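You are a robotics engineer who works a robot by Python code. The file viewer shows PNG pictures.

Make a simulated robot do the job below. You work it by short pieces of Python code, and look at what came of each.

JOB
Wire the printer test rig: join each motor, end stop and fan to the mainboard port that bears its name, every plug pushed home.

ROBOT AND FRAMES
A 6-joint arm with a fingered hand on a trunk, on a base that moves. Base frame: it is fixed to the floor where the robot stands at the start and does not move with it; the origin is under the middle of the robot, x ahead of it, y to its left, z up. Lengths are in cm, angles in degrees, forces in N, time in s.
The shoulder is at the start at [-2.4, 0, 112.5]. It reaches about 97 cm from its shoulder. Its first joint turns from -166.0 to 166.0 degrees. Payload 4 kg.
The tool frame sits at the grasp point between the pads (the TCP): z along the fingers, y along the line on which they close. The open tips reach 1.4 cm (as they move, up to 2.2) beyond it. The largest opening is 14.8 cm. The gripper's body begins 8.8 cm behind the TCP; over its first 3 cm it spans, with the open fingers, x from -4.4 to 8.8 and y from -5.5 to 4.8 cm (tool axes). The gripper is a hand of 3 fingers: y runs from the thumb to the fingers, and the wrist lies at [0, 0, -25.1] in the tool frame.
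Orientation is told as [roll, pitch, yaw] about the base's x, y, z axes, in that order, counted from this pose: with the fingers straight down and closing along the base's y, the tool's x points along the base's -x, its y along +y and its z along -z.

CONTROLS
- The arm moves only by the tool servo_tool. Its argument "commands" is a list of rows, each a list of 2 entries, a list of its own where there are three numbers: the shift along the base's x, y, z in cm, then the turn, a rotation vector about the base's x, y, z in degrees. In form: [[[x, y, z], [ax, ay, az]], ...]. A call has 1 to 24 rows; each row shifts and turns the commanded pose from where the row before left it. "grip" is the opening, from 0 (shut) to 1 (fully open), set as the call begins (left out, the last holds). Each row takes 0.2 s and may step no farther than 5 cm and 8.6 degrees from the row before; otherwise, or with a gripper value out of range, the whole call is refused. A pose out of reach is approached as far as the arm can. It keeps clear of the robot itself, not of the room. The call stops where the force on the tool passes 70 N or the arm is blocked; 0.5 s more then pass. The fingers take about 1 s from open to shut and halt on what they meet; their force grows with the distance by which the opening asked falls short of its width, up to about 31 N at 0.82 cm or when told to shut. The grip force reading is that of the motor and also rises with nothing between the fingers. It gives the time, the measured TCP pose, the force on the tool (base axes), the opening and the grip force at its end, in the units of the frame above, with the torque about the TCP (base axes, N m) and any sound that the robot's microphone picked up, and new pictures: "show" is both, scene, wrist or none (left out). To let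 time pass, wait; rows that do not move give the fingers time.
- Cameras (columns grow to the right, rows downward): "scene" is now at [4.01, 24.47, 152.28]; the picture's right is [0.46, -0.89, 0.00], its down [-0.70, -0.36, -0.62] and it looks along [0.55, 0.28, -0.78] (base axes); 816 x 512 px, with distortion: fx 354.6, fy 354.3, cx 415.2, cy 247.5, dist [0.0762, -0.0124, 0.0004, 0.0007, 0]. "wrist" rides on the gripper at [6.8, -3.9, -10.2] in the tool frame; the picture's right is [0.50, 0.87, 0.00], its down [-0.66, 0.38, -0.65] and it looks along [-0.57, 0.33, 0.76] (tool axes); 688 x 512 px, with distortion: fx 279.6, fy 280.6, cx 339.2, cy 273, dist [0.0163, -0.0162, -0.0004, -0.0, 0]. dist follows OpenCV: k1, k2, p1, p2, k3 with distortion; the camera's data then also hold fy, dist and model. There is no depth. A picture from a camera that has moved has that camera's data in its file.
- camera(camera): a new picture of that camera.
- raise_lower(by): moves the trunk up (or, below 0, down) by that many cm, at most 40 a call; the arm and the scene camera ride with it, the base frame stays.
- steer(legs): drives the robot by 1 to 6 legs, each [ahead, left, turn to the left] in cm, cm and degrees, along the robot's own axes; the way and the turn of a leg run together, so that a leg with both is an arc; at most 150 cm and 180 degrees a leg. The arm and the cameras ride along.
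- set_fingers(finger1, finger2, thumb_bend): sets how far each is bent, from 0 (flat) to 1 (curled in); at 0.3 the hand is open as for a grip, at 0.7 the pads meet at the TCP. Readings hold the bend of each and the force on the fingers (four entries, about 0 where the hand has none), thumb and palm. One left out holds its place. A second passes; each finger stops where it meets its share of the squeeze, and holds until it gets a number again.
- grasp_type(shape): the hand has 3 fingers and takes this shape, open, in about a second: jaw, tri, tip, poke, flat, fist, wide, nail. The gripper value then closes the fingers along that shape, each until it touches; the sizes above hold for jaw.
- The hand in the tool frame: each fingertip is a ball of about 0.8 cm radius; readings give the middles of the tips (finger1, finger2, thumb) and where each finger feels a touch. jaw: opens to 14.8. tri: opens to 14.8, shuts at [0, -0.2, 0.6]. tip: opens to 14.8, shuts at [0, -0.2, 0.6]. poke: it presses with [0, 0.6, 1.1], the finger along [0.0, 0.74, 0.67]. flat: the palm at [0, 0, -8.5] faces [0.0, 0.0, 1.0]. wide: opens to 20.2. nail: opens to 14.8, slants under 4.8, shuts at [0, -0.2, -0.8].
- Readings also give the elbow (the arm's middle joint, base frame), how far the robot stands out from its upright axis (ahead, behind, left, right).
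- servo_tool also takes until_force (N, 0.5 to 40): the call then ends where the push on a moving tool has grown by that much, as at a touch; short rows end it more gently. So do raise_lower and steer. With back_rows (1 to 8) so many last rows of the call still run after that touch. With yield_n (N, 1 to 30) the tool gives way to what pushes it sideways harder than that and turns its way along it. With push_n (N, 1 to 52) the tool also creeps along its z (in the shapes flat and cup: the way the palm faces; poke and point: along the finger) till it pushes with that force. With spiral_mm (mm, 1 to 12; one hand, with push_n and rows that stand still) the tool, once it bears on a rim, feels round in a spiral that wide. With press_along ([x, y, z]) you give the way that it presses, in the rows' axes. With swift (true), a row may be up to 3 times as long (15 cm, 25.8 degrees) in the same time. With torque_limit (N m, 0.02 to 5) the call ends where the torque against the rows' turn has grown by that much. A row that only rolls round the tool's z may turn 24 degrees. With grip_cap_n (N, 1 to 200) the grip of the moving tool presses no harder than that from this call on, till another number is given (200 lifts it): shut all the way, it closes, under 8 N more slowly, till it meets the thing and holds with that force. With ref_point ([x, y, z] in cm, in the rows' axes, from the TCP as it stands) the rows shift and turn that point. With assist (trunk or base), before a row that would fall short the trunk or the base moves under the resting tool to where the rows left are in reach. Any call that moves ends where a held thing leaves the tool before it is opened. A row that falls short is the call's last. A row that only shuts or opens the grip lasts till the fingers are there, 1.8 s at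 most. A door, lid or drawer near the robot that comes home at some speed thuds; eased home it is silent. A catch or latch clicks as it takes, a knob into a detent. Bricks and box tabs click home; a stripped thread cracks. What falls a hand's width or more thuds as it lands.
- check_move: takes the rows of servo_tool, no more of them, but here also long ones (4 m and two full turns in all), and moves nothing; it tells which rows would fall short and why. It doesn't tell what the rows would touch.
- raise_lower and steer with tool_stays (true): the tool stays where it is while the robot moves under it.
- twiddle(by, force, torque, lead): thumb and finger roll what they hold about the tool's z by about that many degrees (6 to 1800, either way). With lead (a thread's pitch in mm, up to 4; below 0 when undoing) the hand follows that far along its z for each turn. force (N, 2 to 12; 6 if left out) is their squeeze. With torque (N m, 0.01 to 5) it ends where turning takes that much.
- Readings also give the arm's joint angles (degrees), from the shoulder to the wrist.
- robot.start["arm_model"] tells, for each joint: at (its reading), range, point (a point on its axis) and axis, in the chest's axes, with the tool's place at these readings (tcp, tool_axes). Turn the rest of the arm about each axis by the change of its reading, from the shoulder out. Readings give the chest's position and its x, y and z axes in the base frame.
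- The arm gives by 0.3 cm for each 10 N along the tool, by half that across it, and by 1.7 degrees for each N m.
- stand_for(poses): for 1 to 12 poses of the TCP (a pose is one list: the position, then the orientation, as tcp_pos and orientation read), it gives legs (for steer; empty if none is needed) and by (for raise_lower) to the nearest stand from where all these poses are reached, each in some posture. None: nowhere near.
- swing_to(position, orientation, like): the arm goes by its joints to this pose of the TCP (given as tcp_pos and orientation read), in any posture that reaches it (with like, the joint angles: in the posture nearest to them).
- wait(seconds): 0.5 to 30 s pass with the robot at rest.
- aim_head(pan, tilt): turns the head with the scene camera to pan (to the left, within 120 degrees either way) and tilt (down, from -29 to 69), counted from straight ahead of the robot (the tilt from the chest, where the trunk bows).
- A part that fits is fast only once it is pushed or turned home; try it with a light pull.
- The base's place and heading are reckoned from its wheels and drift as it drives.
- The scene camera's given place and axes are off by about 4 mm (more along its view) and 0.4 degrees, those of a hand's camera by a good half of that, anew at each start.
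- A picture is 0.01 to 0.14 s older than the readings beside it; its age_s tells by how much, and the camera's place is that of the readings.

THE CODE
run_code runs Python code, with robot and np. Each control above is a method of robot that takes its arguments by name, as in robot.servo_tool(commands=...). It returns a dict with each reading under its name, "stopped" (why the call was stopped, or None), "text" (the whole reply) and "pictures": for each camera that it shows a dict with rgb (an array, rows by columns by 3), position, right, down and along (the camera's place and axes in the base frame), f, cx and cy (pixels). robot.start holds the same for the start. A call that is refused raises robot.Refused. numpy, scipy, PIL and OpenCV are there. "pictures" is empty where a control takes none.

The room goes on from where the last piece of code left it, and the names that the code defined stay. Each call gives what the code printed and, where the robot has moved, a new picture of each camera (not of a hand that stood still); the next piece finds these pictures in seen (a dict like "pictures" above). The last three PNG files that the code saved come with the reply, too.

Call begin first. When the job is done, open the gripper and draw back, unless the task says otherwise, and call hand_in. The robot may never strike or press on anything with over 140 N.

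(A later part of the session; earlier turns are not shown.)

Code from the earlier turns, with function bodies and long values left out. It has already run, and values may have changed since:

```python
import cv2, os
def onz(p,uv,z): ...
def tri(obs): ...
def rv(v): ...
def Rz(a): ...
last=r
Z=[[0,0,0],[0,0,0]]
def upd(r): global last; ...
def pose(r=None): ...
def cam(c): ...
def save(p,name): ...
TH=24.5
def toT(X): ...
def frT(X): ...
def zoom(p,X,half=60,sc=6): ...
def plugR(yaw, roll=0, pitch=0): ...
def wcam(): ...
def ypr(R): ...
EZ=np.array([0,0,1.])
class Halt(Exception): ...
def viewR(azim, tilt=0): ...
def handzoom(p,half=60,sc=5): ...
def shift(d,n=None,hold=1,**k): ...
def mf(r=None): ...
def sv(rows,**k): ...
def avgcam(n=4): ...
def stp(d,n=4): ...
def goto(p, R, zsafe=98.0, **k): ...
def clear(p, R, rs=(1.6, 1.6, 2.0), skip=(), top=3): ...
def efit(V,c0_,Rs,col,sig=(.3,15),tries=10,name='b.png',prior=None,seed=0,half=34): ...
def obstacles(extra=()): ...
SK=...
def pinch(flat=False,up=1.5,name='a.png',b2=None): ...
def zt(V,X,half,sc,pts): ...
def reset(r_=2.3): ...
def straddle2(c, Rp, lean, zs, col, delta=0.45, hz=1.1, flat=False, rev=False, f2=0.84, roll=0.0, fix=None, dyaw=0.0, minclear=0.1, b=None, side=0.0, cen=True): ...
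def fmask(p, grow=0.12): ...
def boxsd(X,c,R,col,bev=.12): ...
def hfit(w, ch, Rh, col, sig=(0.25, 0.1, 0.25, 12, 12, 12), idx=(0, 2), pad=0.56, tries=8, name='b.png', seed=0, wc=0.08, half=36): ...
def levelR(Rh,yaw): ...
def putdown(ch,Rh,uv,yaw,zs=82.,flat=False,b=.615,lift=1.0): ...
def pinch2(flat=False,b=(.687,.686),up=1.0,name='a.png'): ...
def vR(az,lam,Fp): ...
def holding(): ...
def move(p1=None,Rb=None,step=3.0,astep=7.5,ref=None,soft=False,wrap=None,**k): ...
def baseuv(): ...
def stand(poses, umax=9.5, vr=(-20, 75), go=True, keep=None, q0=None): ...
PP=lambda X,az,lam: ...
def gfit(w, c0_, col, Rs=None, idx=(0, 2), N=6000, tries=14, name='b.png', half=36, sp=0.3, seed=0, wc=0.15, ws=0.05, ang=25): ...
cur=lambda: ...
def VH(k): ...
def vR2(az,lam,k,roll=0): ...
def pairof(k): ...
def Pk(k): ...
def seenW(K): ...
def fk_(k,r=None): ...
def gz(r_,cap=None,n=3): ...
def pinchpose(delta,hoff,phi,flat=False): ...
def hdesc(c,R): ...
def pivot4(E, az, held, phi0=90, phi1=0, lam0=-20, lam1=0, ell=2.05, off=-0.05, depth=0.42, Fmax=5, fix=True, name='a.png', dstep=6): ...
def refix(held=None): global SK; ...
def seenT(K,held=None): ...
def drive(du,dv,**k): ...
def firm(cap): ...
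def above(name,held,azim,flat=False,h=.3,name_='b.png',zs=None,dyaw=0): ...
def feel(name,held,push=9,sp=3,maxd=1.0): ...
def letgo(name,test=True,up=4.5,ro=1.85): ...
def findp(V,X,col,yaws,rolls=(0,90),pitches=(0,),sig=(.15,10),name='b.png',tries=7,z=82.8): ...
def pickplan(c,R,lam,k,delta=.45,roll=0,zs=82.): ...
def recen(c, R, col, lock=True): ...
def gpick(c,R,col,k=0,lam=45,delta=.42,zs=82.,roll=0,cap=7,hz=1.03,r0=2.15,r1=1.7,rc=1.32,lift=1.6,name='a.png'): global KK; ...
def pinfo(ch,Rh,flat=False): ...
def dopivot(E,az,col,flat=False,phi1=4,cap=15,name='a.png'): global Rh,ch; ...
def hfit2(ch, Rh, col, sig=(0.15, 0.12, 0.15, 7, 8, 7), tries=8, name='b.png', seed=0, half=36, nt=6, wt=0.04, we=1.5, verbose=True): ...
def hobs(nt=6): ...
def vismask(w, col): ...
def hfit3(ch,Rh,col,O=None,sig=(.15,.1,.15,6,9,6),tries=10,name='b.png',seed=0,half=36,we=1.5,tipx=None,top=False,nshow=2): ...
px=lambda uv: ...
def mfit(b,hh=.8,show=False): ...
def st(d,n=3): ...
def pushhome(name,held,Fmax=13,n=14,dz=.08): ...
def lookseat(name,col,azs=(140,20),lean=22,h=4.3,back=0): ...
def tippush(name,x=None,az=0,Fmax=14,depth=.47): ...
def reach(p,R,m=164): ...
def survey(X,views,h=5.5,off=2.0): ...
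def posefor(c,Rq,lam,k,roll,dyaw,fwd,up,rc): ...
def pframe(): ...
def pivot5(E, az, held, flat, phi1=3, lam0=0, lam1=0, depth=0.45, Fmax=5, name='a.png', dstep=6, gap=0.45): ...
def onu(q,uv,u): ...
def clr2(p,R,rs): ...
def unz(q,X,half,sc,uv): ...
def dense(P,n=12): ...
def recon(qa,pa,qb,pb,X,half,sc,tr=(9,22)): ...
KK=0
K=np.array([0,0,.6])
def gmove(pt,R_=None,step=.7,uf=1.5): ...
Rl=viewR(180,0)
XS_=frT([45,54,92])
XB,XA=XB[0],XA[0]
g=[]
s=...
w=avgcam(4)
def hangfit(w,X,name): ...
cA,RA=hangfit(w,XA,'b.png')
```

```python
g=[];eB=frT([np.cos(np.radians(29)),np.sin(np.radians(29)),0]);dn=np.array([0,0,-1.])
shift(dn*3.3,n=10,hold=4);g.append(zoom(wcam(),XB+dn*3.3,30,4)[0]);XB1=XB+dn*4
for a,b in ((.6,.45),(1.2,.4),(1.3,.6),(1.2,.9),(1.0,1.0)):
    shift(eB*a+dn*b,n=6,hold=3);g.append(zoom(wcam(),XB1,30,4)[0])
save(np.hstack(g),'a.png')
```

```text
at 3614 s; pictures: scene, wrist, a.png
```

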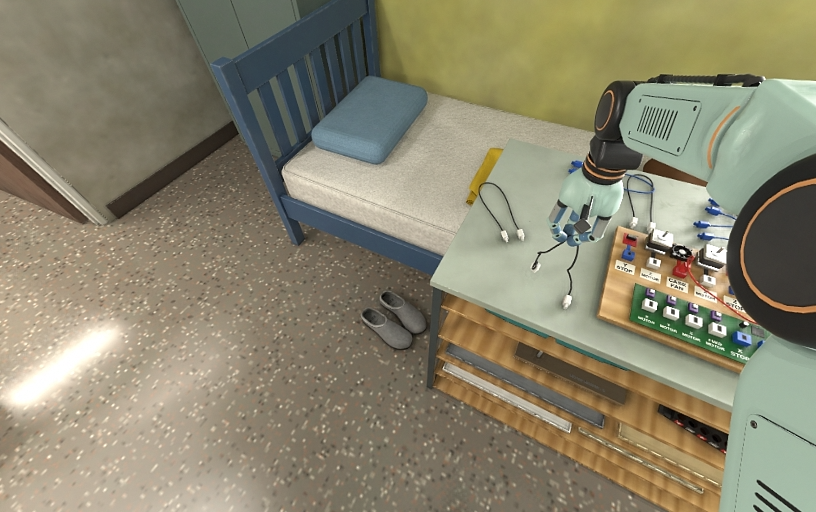

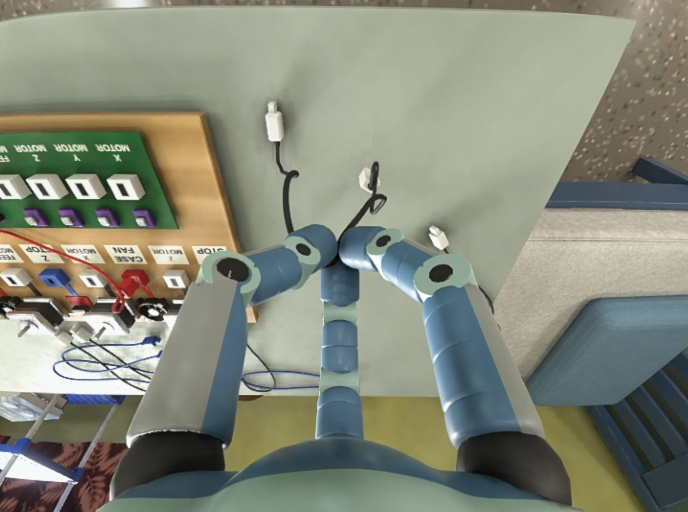

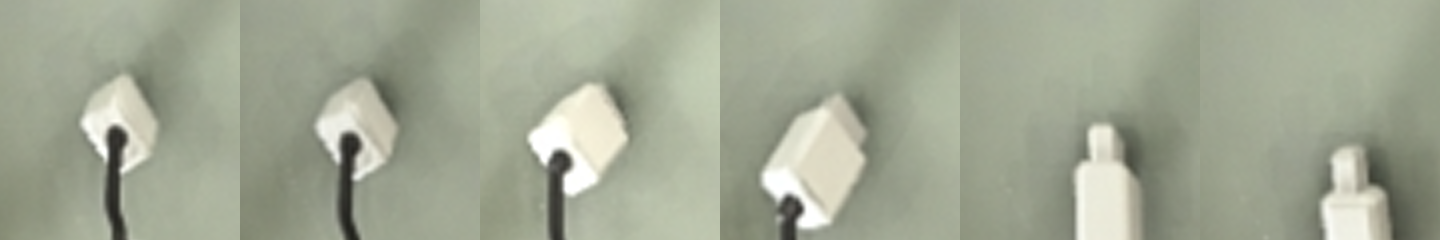

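```python
g=[];XA1=cA+eB*5.3+dn*6.65;eA=frT([np.cos(np.radians(-12)),np.sin(np.radians(-12)),0])
shift(dn*1.6+eA*.5,n=6,hold=4);XA1=XA1+dn*2+eA*1.5
def both(): w=wcam();g.append(np.vstack([zoom(w,XA1,36,4)[0],zoom(w,frT([48.5,51,82.8]),36,4)[0]]))
both()
for a,b in ((.8,.45),(1.2,.3),(1.3,.4),(1.2,.6),(1.0,.8)):
    shift(eA*a+dn*b,n=6,hold=3);both()
save(np.hstack(g),'a.png')
```

```text
at 3626 s; pictures: scene, wrist, a.png
```

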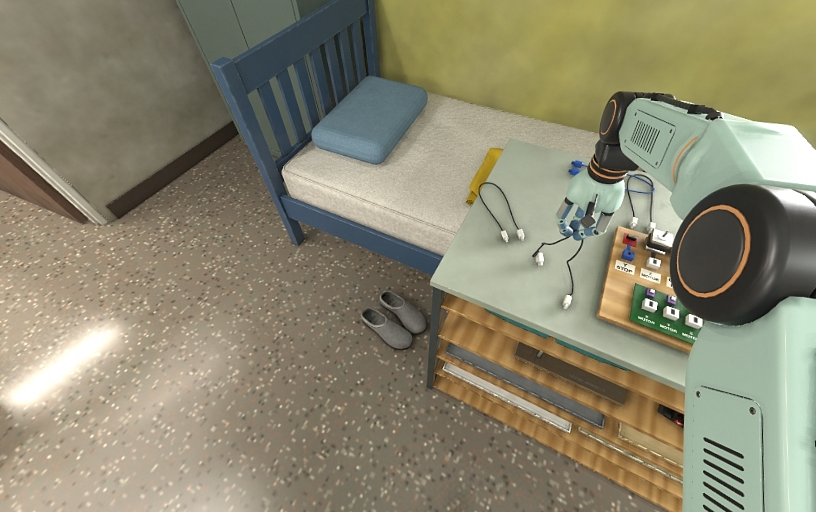

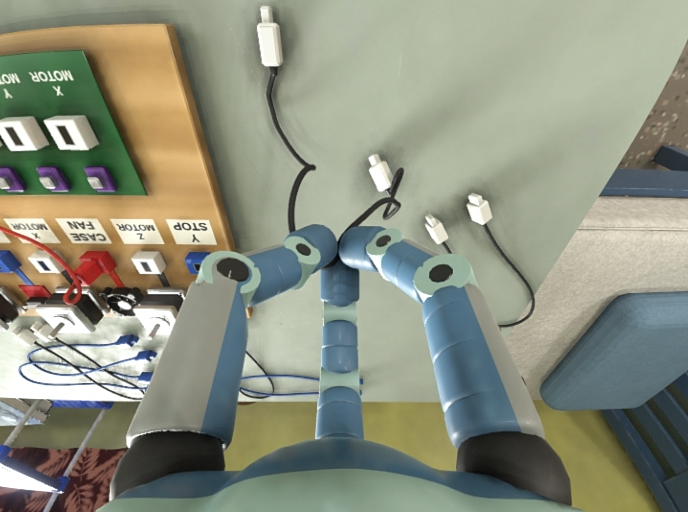

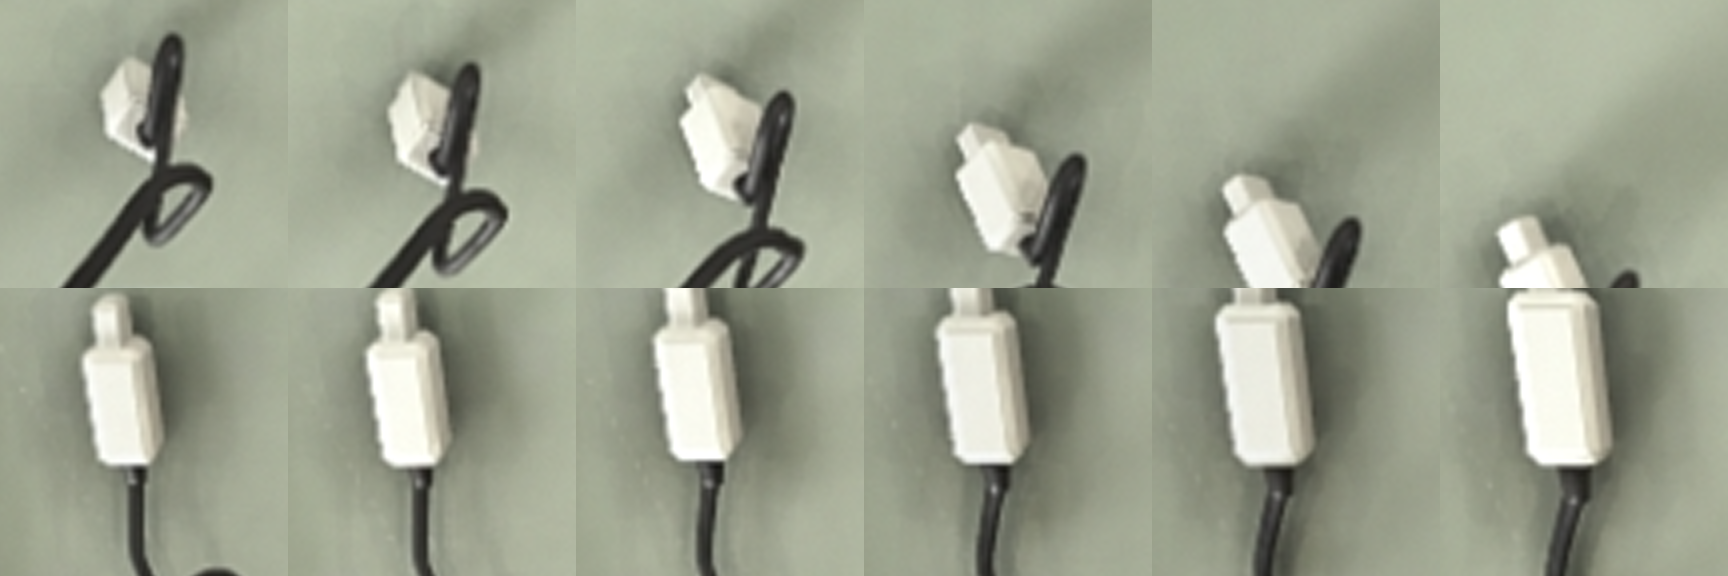

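```python
w=avgcam(4);s=cam('scene');XA=tri([(w,np.array([380,174.])),(s,np.array([540,259.]))]);print(toT(XA[0]),XA[1]);XA=XA[0]
cA,RA=efit([w],XA,[plugR(TH+y,r_,p_) for y in (180,200) for r_ in (-40,0,40) for p_ in (10,35)],'white',sig=(.25,12),tries=12,name='b.png',half=26)
print('n',toT(RA[:,0]).round(2),'h',toT(RA[:,2]).round(2));save(np.hstack([zoom(w,XA,40,8)[0],zoom(s,XA,32,10)[0]]),'a.png')
```

```text
[56.29 58.8  83.09] [0.03, 0.03]
efit [(-50, [56.47, 59.0, 83.16], [-149.0, 25.0, -18.0]), (-49, [56.34, 58.95, 83.26], [-150.0, 20.0, -19.0]), (-45, [56.39, 58.73, 83.34], [-150.0, 16.0, 3.0])]
n [-0.77 -0.47 -0.43] h [-0.19 -0.47  0.86]
at 3626 s; pictures: b.png, a.png
```

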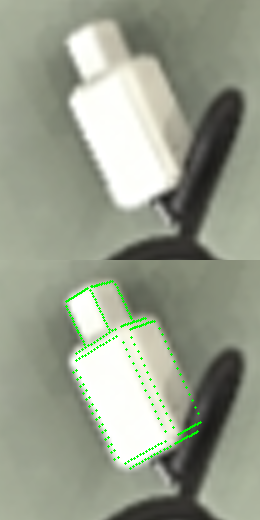

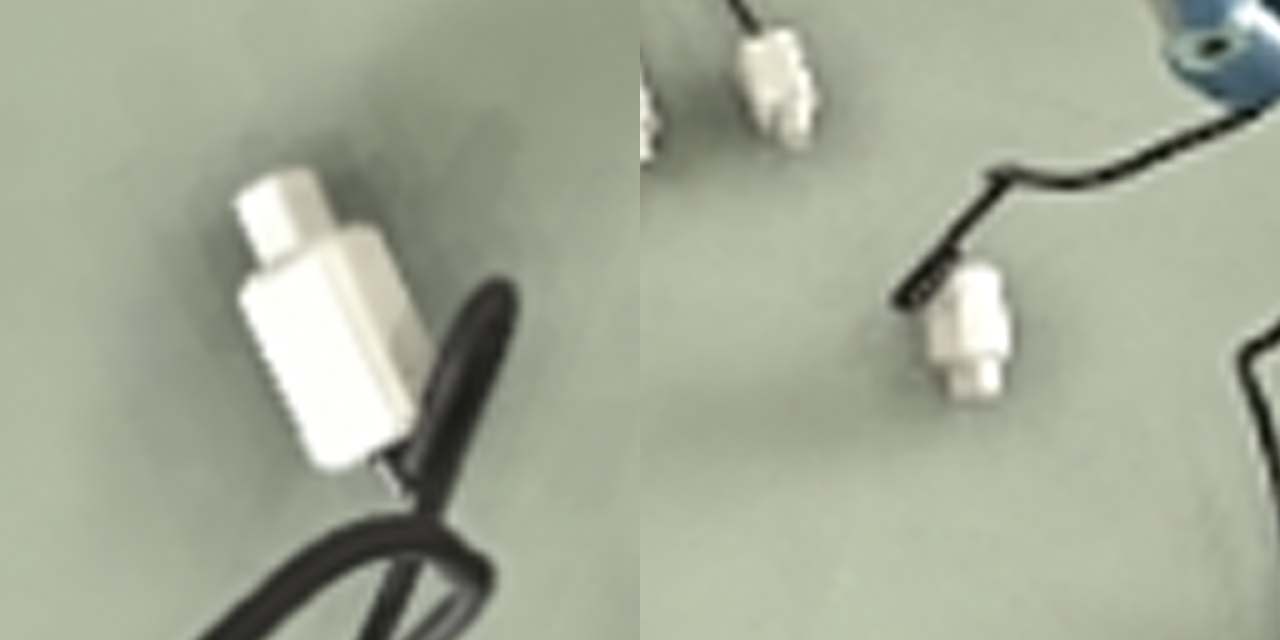

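```python
g=[];eU=frT([1.,0,0]);XA1=frT([57,59,82.8])
def both(): w=wcam();g.append(np.vstack([zoom(w,XA1,48,3)[0],zoom(cam('scene'),frT([55,55,84]),48,3)[0]]))
for a,b in ((.4,1.),(1.,1.),(1.3,1.2),(1.3,1.3),(1.3,1.5)):
    shift(eU*a+dn*b,n=6,hold=3);both()
save(np.hstack(g),'a.png');print(toT(pose()[0]))
```

```text
[60.82 55.4  90.52]
at 3636 s; pictures: scene, wrist, a.png
```

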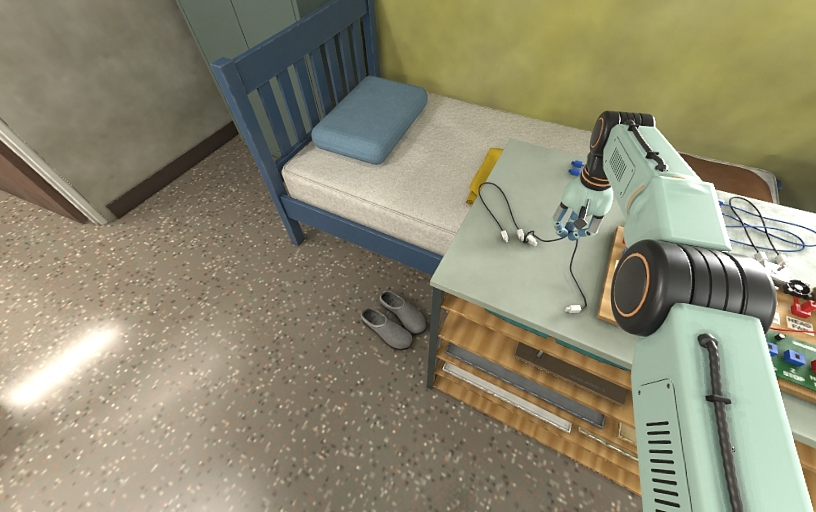

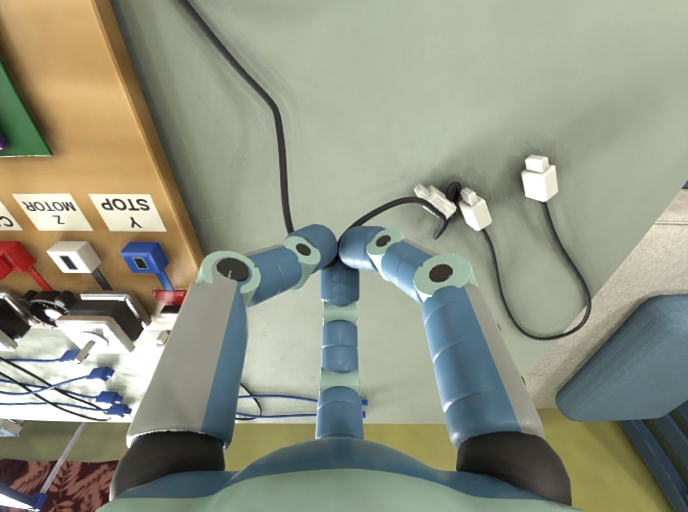

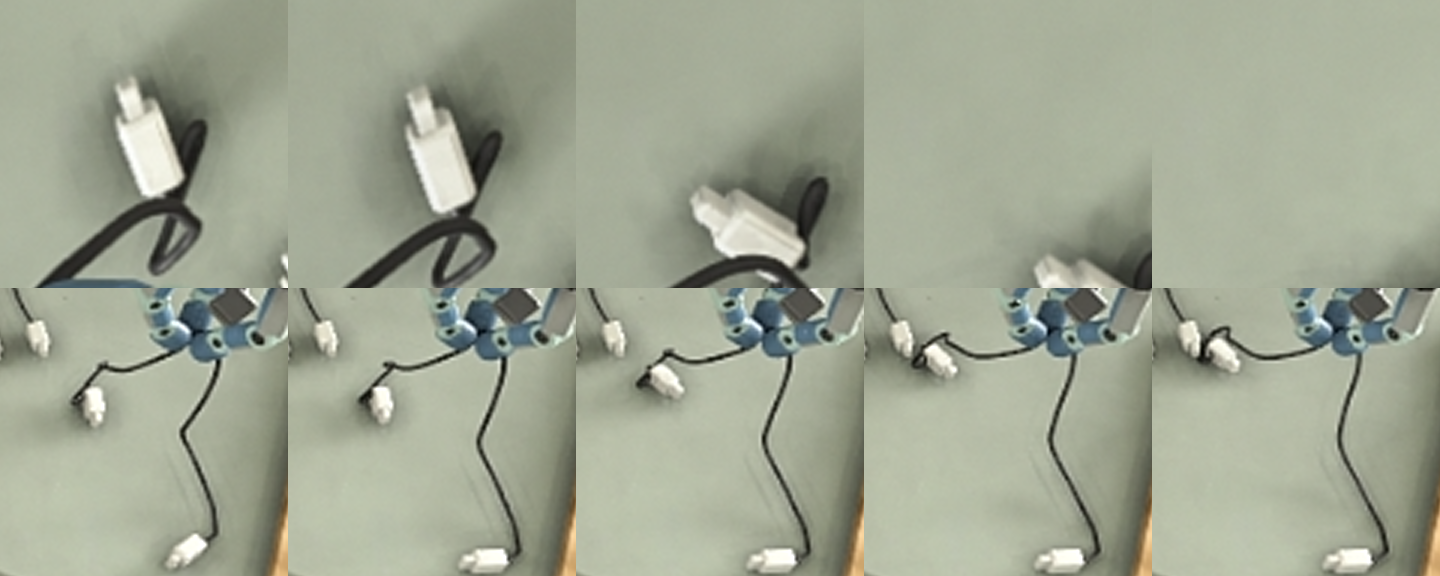

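```python
g=[]
def both(): g.append(zoom(cam('scene'),frT([56,55,84]),60,3)[0])
for d in ([1,-2,0],[1,-2,-.5],[1.2,-1.5,-.7],[1.2,-1.,-.8]):
    shift(frT(d),n=6,hold=3);both()
save(np.hstack(g),'a.png');print(toT(pose()[0]))
```

```text
[62.65 51.19 89.8 ]
at 3641 s; pictures: scene, wrist, a.png
```

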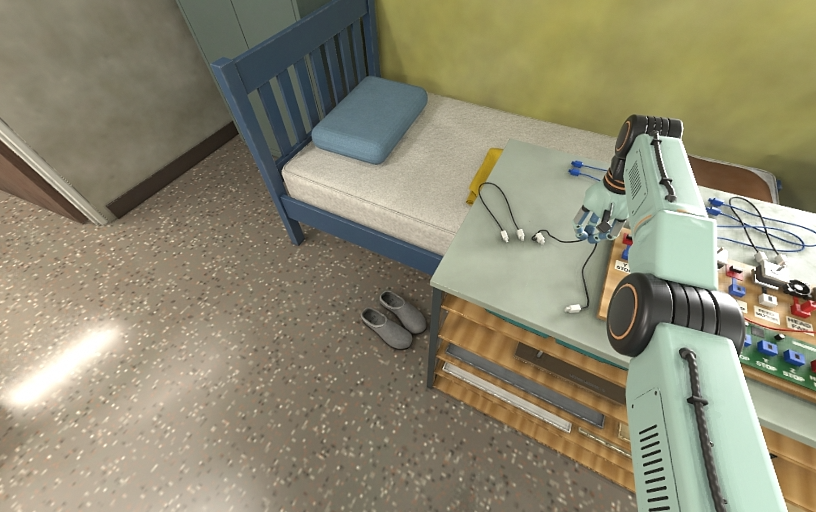

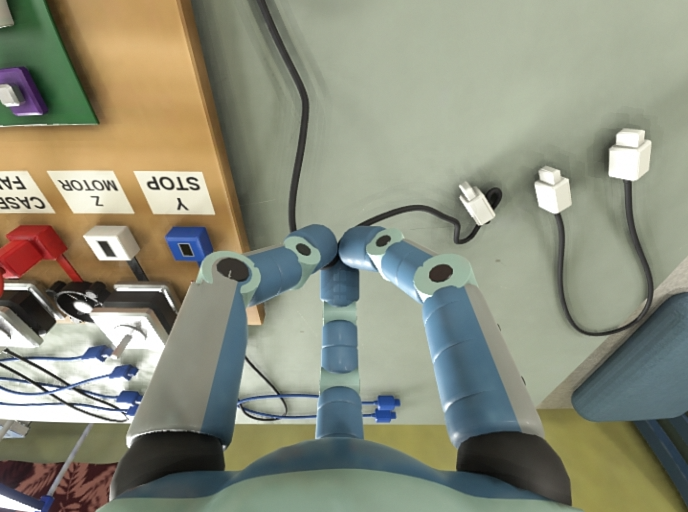

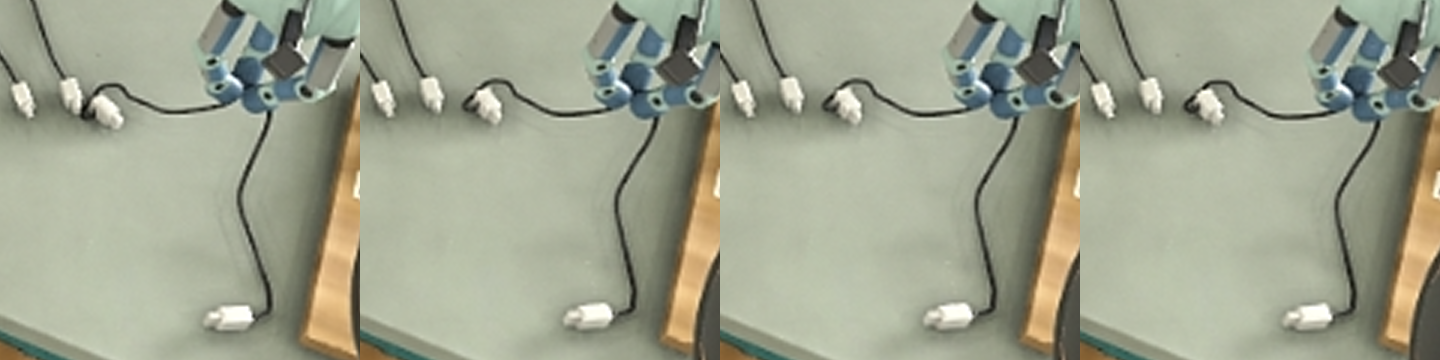

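```python
drive(9,4,tool_stays=True);g=[]
def both(): w=wcam();g.append(np.vstack([zoom(w,frT([62.5,59.5,82.8]),60,3)[0],zoom(cam('scene'),frT([56,55,84]),60,3)[0]]))
both()
for d in ([1.2,-.6,-1.2],[1.,-.5,-1.3],[.6,-.3,-1.3],[.3,0,-1.]):
    p_=pose()[0]+frT(d);print(clear(p_,pose()[1],(1.1,)*3,top=1));shift(frT(d),n=6,hold=3);both()
save(np.hstack(g),'a.png');print(toT(pose()[0]))
```

```text
base [-6.12 38.69] 23.8 None
[(5.09, 'table', 'f10')]
[(4.28, 'table', 'f10')]
[(3.77, 'table', 'f10')]
[(3.5, 'table', 'f10')]
[63.34 50.42 86.98]
at 3647 s; pictures: scene, wrist, a.png
```

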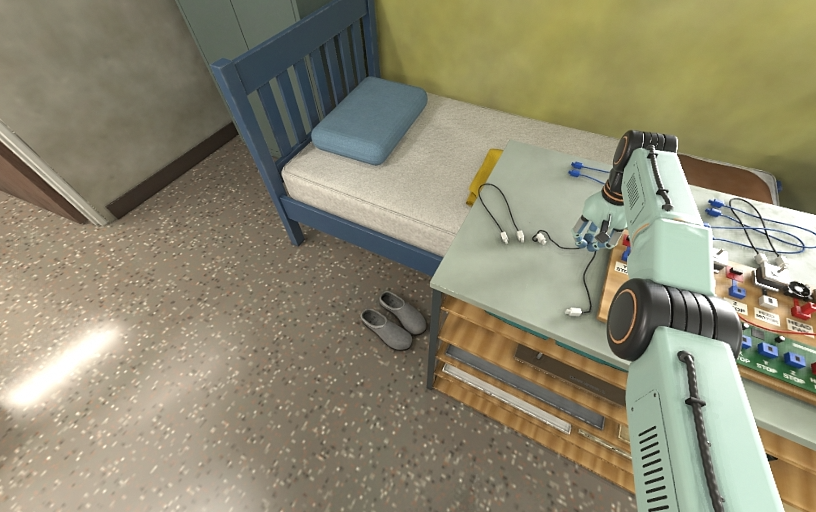

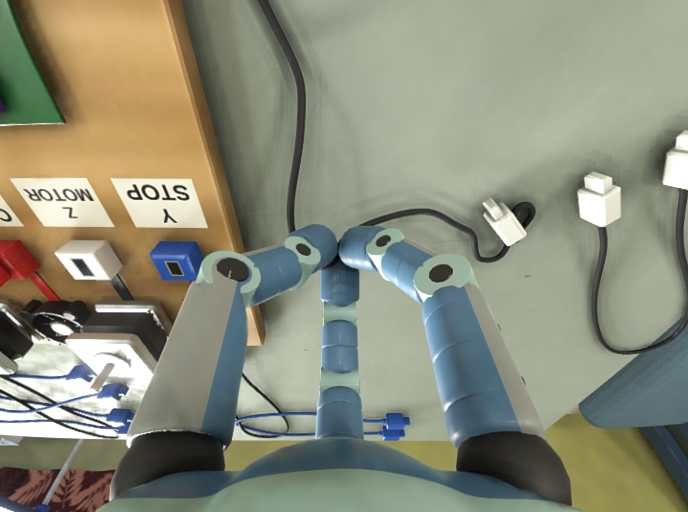

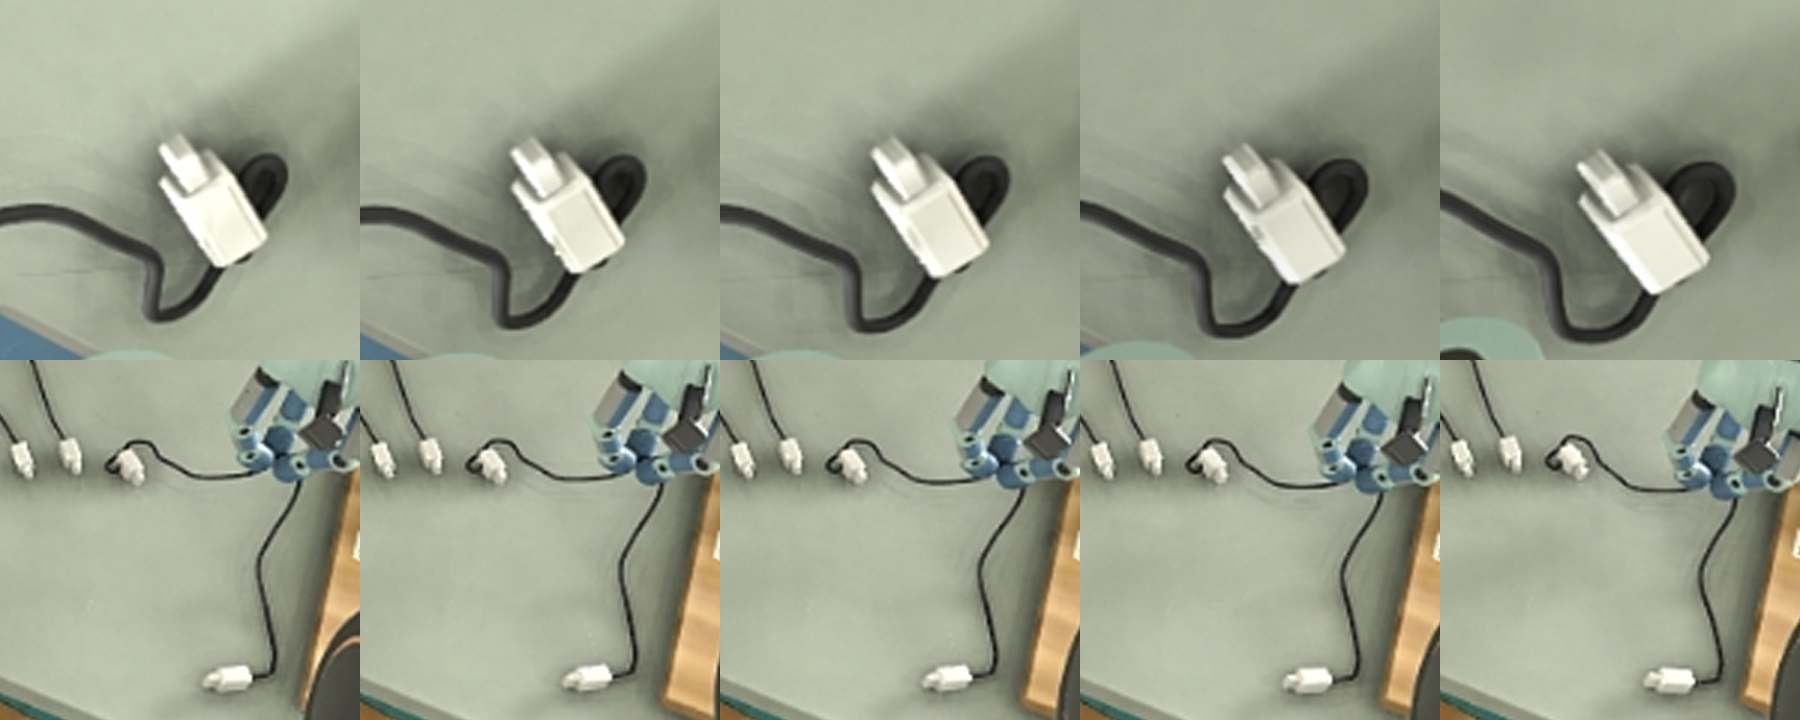

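```python
shift(frT([-.8,.3,-1.]),n=3,hold=2);g=[wcam()]
for r_ in (1.6,2.6,3.8): gz(r_,200,4);g.append(wcam())
shift(frT([-1.5,0,3]),n=6,hold=2);g.append(wcam())
save(np.hstack([q['rgb'][80:360,200:580] for q in g]),'a.png')
```

```text
at 3654 s; pictures: scene, wrist, a.png
```

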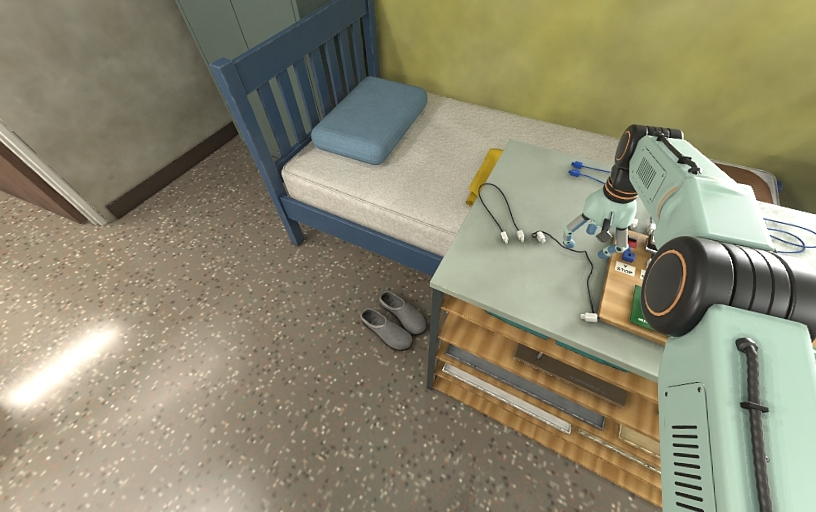

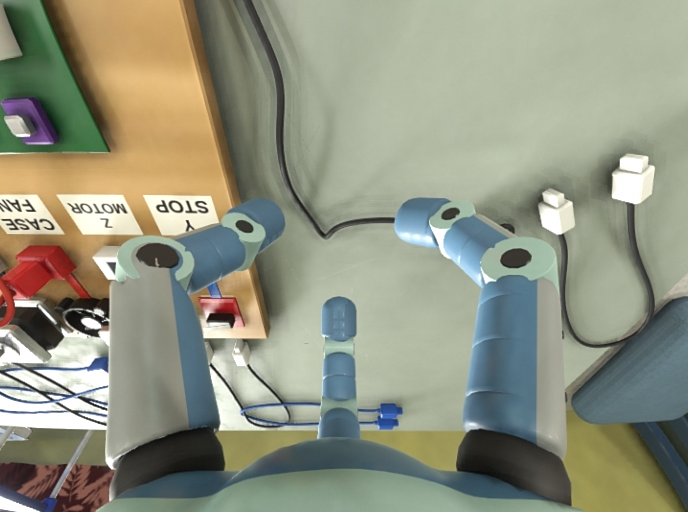

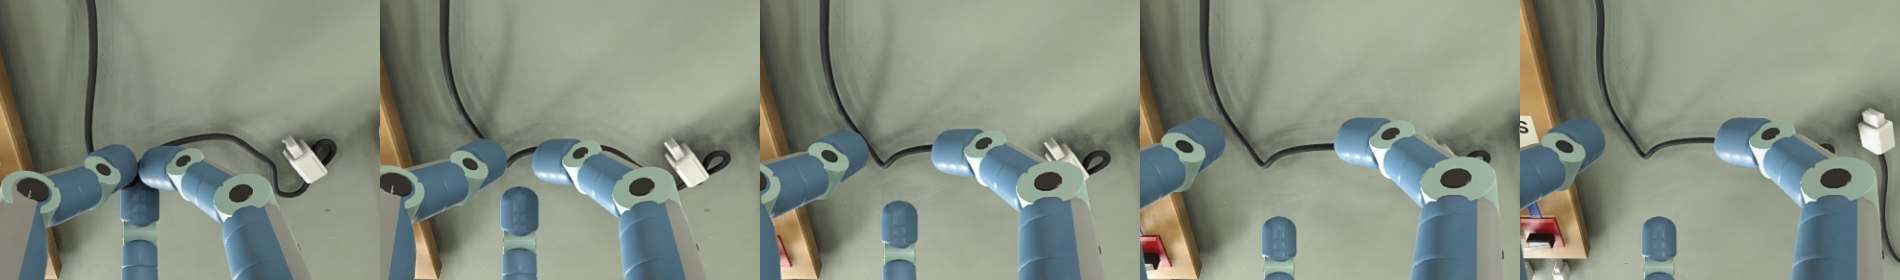

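```python
move(frT([55,52,93]),step=2);drive(12,6);gz(2.8,200)
XA=frT([61.8,59.8,82.8]);VA=survey(XA,[(250,15),(150,15),(40,10)],h=5.5)
cA,RA=findp(VA,XA,'white',(220,),rolls=(0,-30,30),name='a.png')
XB=frT([45.5,47,82.8]);VB=survey(XB,[(60,15),(160,10)],h=6)
cB,RB=findp(VB,XB,'white',(110,),name='b.png')
```

```text
base [ 5.84 44.35] 24.2 None
efit [(-159, [63.86, 60.45, 82.74], [-135.0, 4.0, 1.0]), (-157, [63.85, 60.46, 82.74], [-136.0, 3.0, 0.0]), (-157, [63.84, 60.45, 82.74], [-136.0, 3.0, 0.0])]
efit [(-119, [46.05, 45.56, 83.25], [96.0, 22.0, -4.0]), (-82, [46.14, 45.57, 83.21], [101.0, 25.0, 95.0]), (-82, [46.14, 45.54, 83.03], [97.0, 21.0, 77.0])]
at 3672 s; pictures: scene, wrist, a.png, b.png
```

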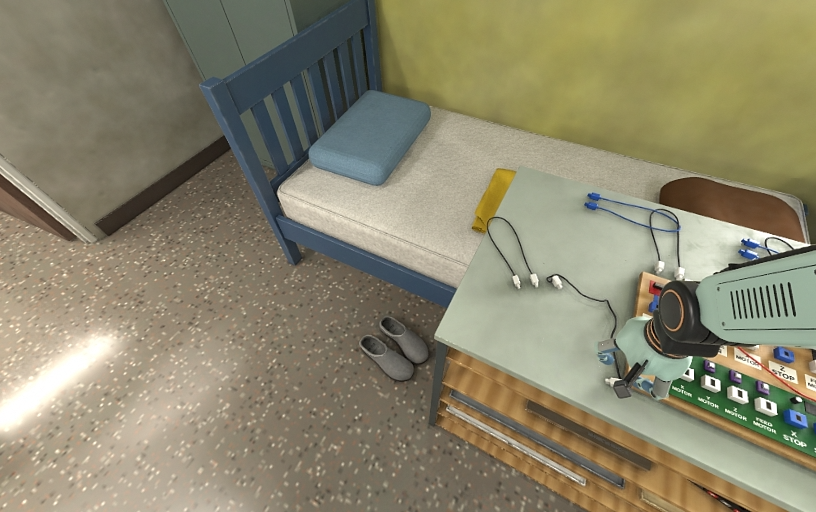

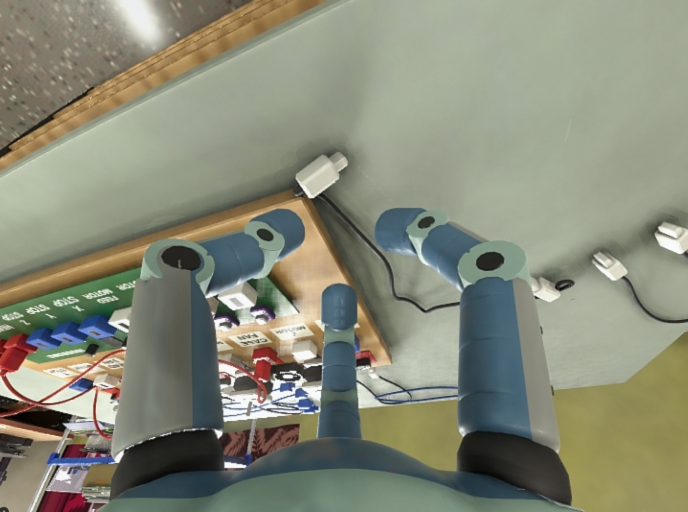

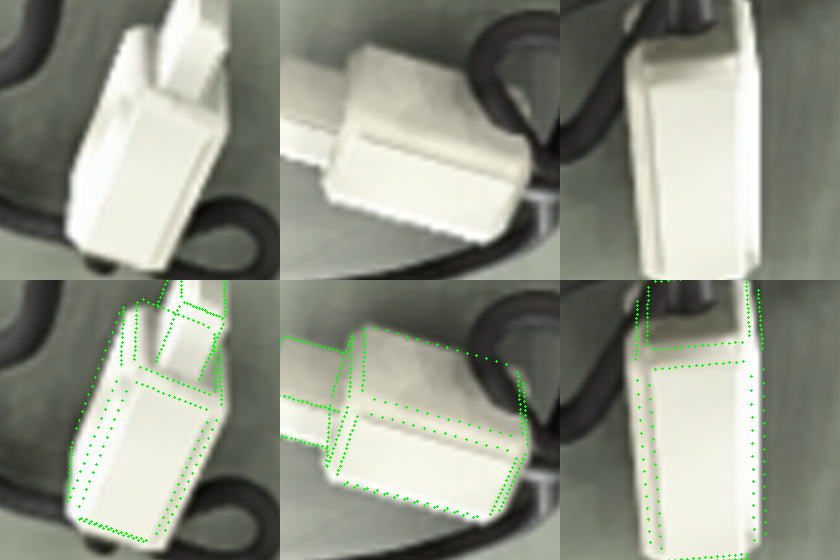

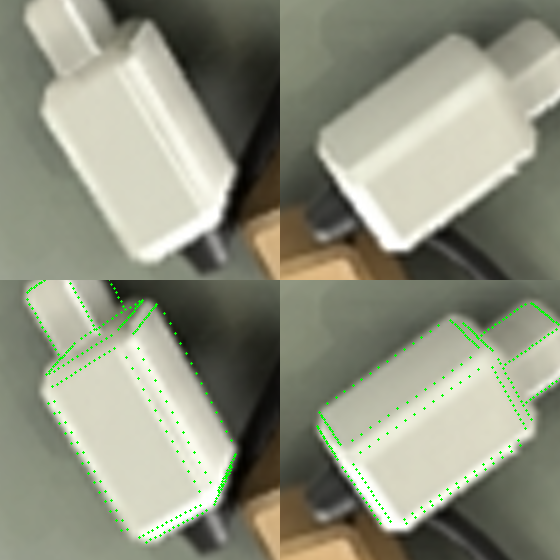

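```python
gz(3.,200);move(frT([50,36,91]),viewR(160,10),step=2.5);refix();refix();print({k:SK[k].round(2) for k in ('pXM','dXM')},obstacles()[1])
print('corner',toT(onz(VB[1],np.array([306,196.]),83.8)))
yw=ypr(RB)[0];n=RB[:,0]
for lam in (10,15,20,25):
    for de in (.3,.45):
        Rg=vR2(yw+180,lam,0);Kp=-VH(0)[:,0]*.95+EZ*.57;P=cB-n*de;print(lam,de,toT(P).round(2),clear(P-Rg@Kp,Rg,(1.9,)*3))
save(zoom(VB[1],cB,50,6)[0],'a.png')
```

```text
{'pXM': array([52.69, 35.91, 85.67]), 'dXM': array([65.09, 25.39, 85.09])} ('board', np.float64(46.374837728376384), np.float64(74.92483772837639), np.float64(-3.6789053248359265), np.float64(44.221094675164075), 82.3, 83.8)
corner [46.74 44.63 83.8 ]
10 0.3 [46.08 45.28 83.36] [(-0.19, 'board', 'f22'), (0.38, 'table', 'f20'), (4.34, 'pcb', 'f26')]
10 0.45 [46.1  45.14 83.42] [(-0.26, 'board', 'f22'), (0.44, 'table', 'f20'), (4.24, 'pcb', 'f26')]
15 0.3 [46.08 45.28 83.36] [(-0.29, 'board', 'f22'), (0.38, 'table', 'f20'), (4.01, 'pcb', 'f26')]
15 0.45 [46.1  45.14 83.42] [(-0.36, 'board', 'f22'), (0.44, 'table', 'f20'), (3.91, 'pcb', 'f26')]
20 0.3 [46.08 45.28 83.36] [(-0.38, 'board', 'f22'), (0.38, 'table', 'f20'), (3.67, 'pcb', 'f27')]
20 0.45 [46.1  45.14 83.42] [(-0.46, 'board', 'f22'), (0.44, 'table', 'f20'), (3.59, 'pcb', 'f26')]
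25 0.3 [46.08 45.28 83.36] [(-0.47, 'board', 'f22'), (0.38, 'table', 'f20'), (3.24, 'pcb', 'f27')]
25 0.45 [46.1  45.14 83.42] [(-0.55, 'board', 'f22'), (0.44, 'table', 'f20'), (3.17, 'pcb', 'f27')]
at 3675 s; pictures: scene, wrist, a.png
```

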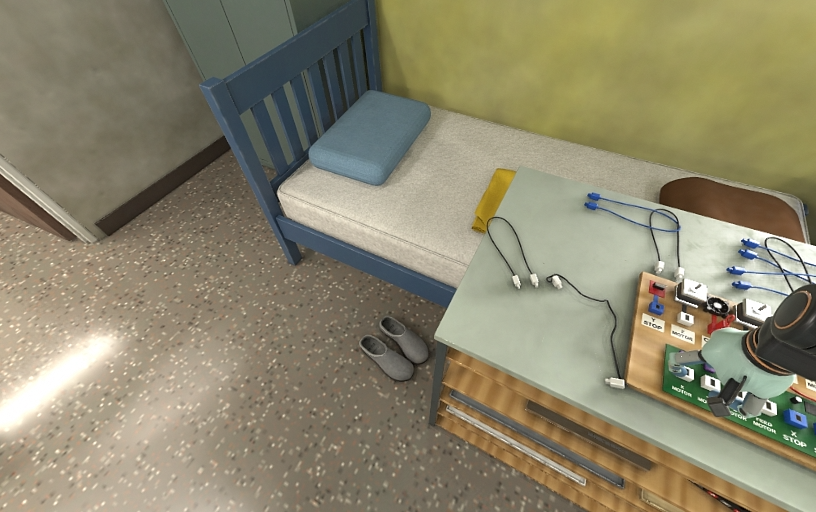

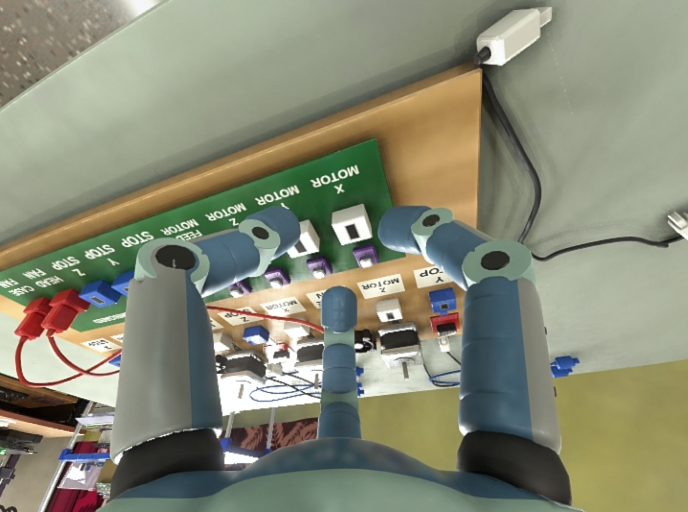

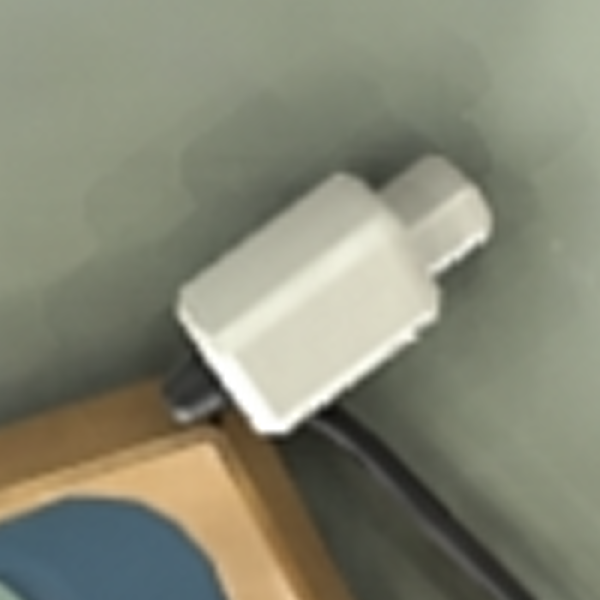

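```python
def vpick(c,R,col,k=0,rev=False,delta=0.,lam=0,zs=82.,hz=1.08,r0=1.95,cap=6,lift=.5,minclear=-.02,name='a.png',cen=True):
    global KK
    KK=k;yw=ypr(R)[0];n=plugR(TH+yw)[:,0];Rg=vR2(yw+(0 if rev else 180),lam,k);e=-n if rev else n;gz(r0+.6,200);gz(r0);K=Pk(k)
    def tgt(c): P=c-n*delta-e*(r0-1.35)/2;P[2]=zs+hz;return P
    P=tgt(c);cl=clear(P-Rg@K,Rg,(r0,)*3);print('clear',cl)
    if cl[0][0]<minclear: raise Halt('too close')
    goto(P+[0,0,4]-Rg@K,Rg);move(P+[0,0,2.]-Rg@K,Rg,step=.8);shift(P+[0,0,1.1]-seenW(K),hold=2);g=[]
    if cen: c,R,im=recen(c,R,col);P=tgt(c);g.append(im)
    d=P-seenW(K);shift([d[0],d[1],0],n=1,hold=1);shift(P+[0,0,.05]-seenW(K),n=3,hold=3);print('at',toT(seenW(K)-P).round(2),mf().round(1));g.append(handzoom(wcam(),44,4))
    sv([Z]*9,grip=0.,grip_cap_n=cap);fk_(k);g.append(handzoom(wcam(),44,4))
    r=sv([[[0,0,lift/4],[0,0,0]]]*4+[Z]*3);fk_(k);g.append(handzoom(wcam(),44,4))
    if name: save(np.hstack(g),name)
    if r['stopped'] or min(r['finger forces'][(0,1,4)[i]] for i in pairof(k))<1.5: raise Halt('not held %s'%r['stopped'])
    p_,R_=pose();return R_.T@(c+[0,0,lift]-p_),R_.T@R
def vput(hc,hR,uv,yaw,via=(),lift=.5,up=0,ro=2.0,name='b.png',uf=2.5):
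    p_,R_=pose();z=(p_+R_@hc)[2];dy=(yaw-ypr(R_@hR)[0]+180)%360-180;pts=list(via)+[uv]
    if up: shift([0,0,up],n=int(up)+1)
    for i,q in enumerate(pts):
        Rn=Rz(dy*(i+1)/len(pts))@R_
        if not move(frT([q[0],q[1],z+up])-Rn@hc,Rn,step=.6 if not up else 1.,astep=4,ref=hc,wrap=0,soft=True,until_force=uf): raise Halt('carry stopped %s'%last['stopped'])
    if up: shift([0,0,-up],n=int(up)+1,hold=2)
    for i in range(int(lift/.1)+2):
        F=stp([0,0,-.1],2)
        if F[2]>1.: break
    g=[wcam()];p_,R_=pose();c,R=p_+R_@hc,R_@hR;print('down',i,F.round(1),toT(c).round(2),ypr(R).round());shift([0,0,.05])
    gz(ro,200,4);g.append(wcam());shift([0,0,3],n=5,hold=1);g.append(wcam())
    if name: save(np.hstack([zoom(q,c,55,4)[0] for q in g]),name)
    return c,R
hc,hR=vpick(cB,RB,'white',k=0,delta=-.3,lam=-10,hz=1.2)
```

```text
clear [(-0.26, 'table', 'f10'), (0.36, 'board', 'f22'), (5.39, 'pcb', 'f23')]
Traceback (most recent call last):
  File "code407", line 29, in <module>
    hc,hR=vpick(cB,RB,'white',k=0,delta=-.3,lam=-10,hz=1.2)
          ~~~~~^^^^^^^^^^^^^^^^^^^^^^^^^^^^^^^^^^^^^^^^^^^^
  File "code407", line 6, in vpick
    if cl[0][0]<minclear: raise Halt('too close')
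                          ^^^^^^^^^^^^^^^^^^^^^^^
Halt: too close
at 3677 s; pictures: scene, wrist
```

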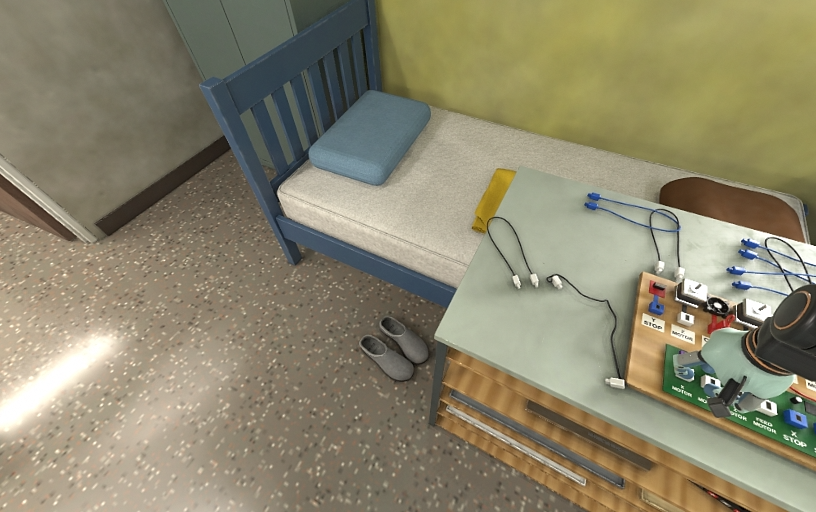

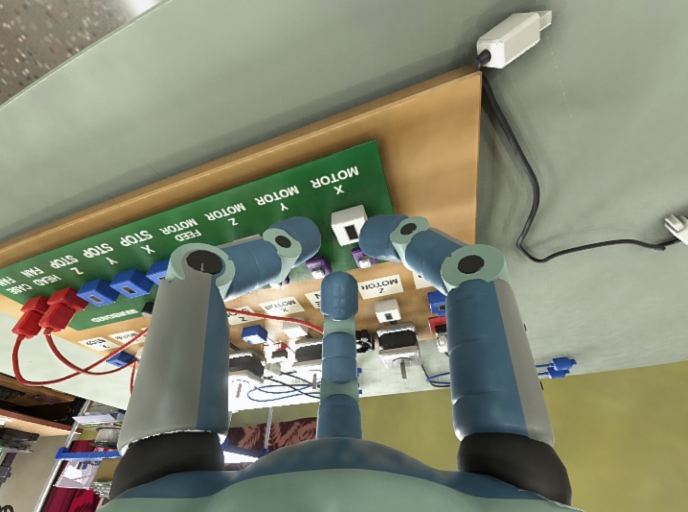

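```python
hc,hR=vpick(cB,RB,'white',k=0,delta=-.45,lam=-1,hz=1.2)
```

```text
clear [(0.13, 'table', 'f10'), (0.37, 'board', 'f22'), (5.29, 'pcb', 'f25')]
recen [-0.16  0.12] 0.9 -27.1
at [0.   0.02 0.07] [-0.1 -0.1  0. ]
tips [[1.02, 0.09, 0.41], [-0.67, 1.24, 0.58], [-0.61, -1.15, 0.6]] touch [[0.58, 0.04, 0.84], [-0.58, 0.77, 0.61], [-0.67, -0.52, 0.58]] ff [2.7, 5.3, 5.5] gf 6.0 F [-0.  -0.1  0.3]
tips [[0.92, -0.03, 0.37], [-0.64, 1.23, 0.59], [-0.61, -1.15, 0.6]] touch [[0.53, 0.03, 1.06], [-0.69, 0.67, 0.66], [-0.64, -0.59, 0.57]] ff [0.8, 5.4, 5.2] gf 4.4 F [-0.2  0.2 -0.4]
at 3688 s; pictures: scene, wrist, a.png
```

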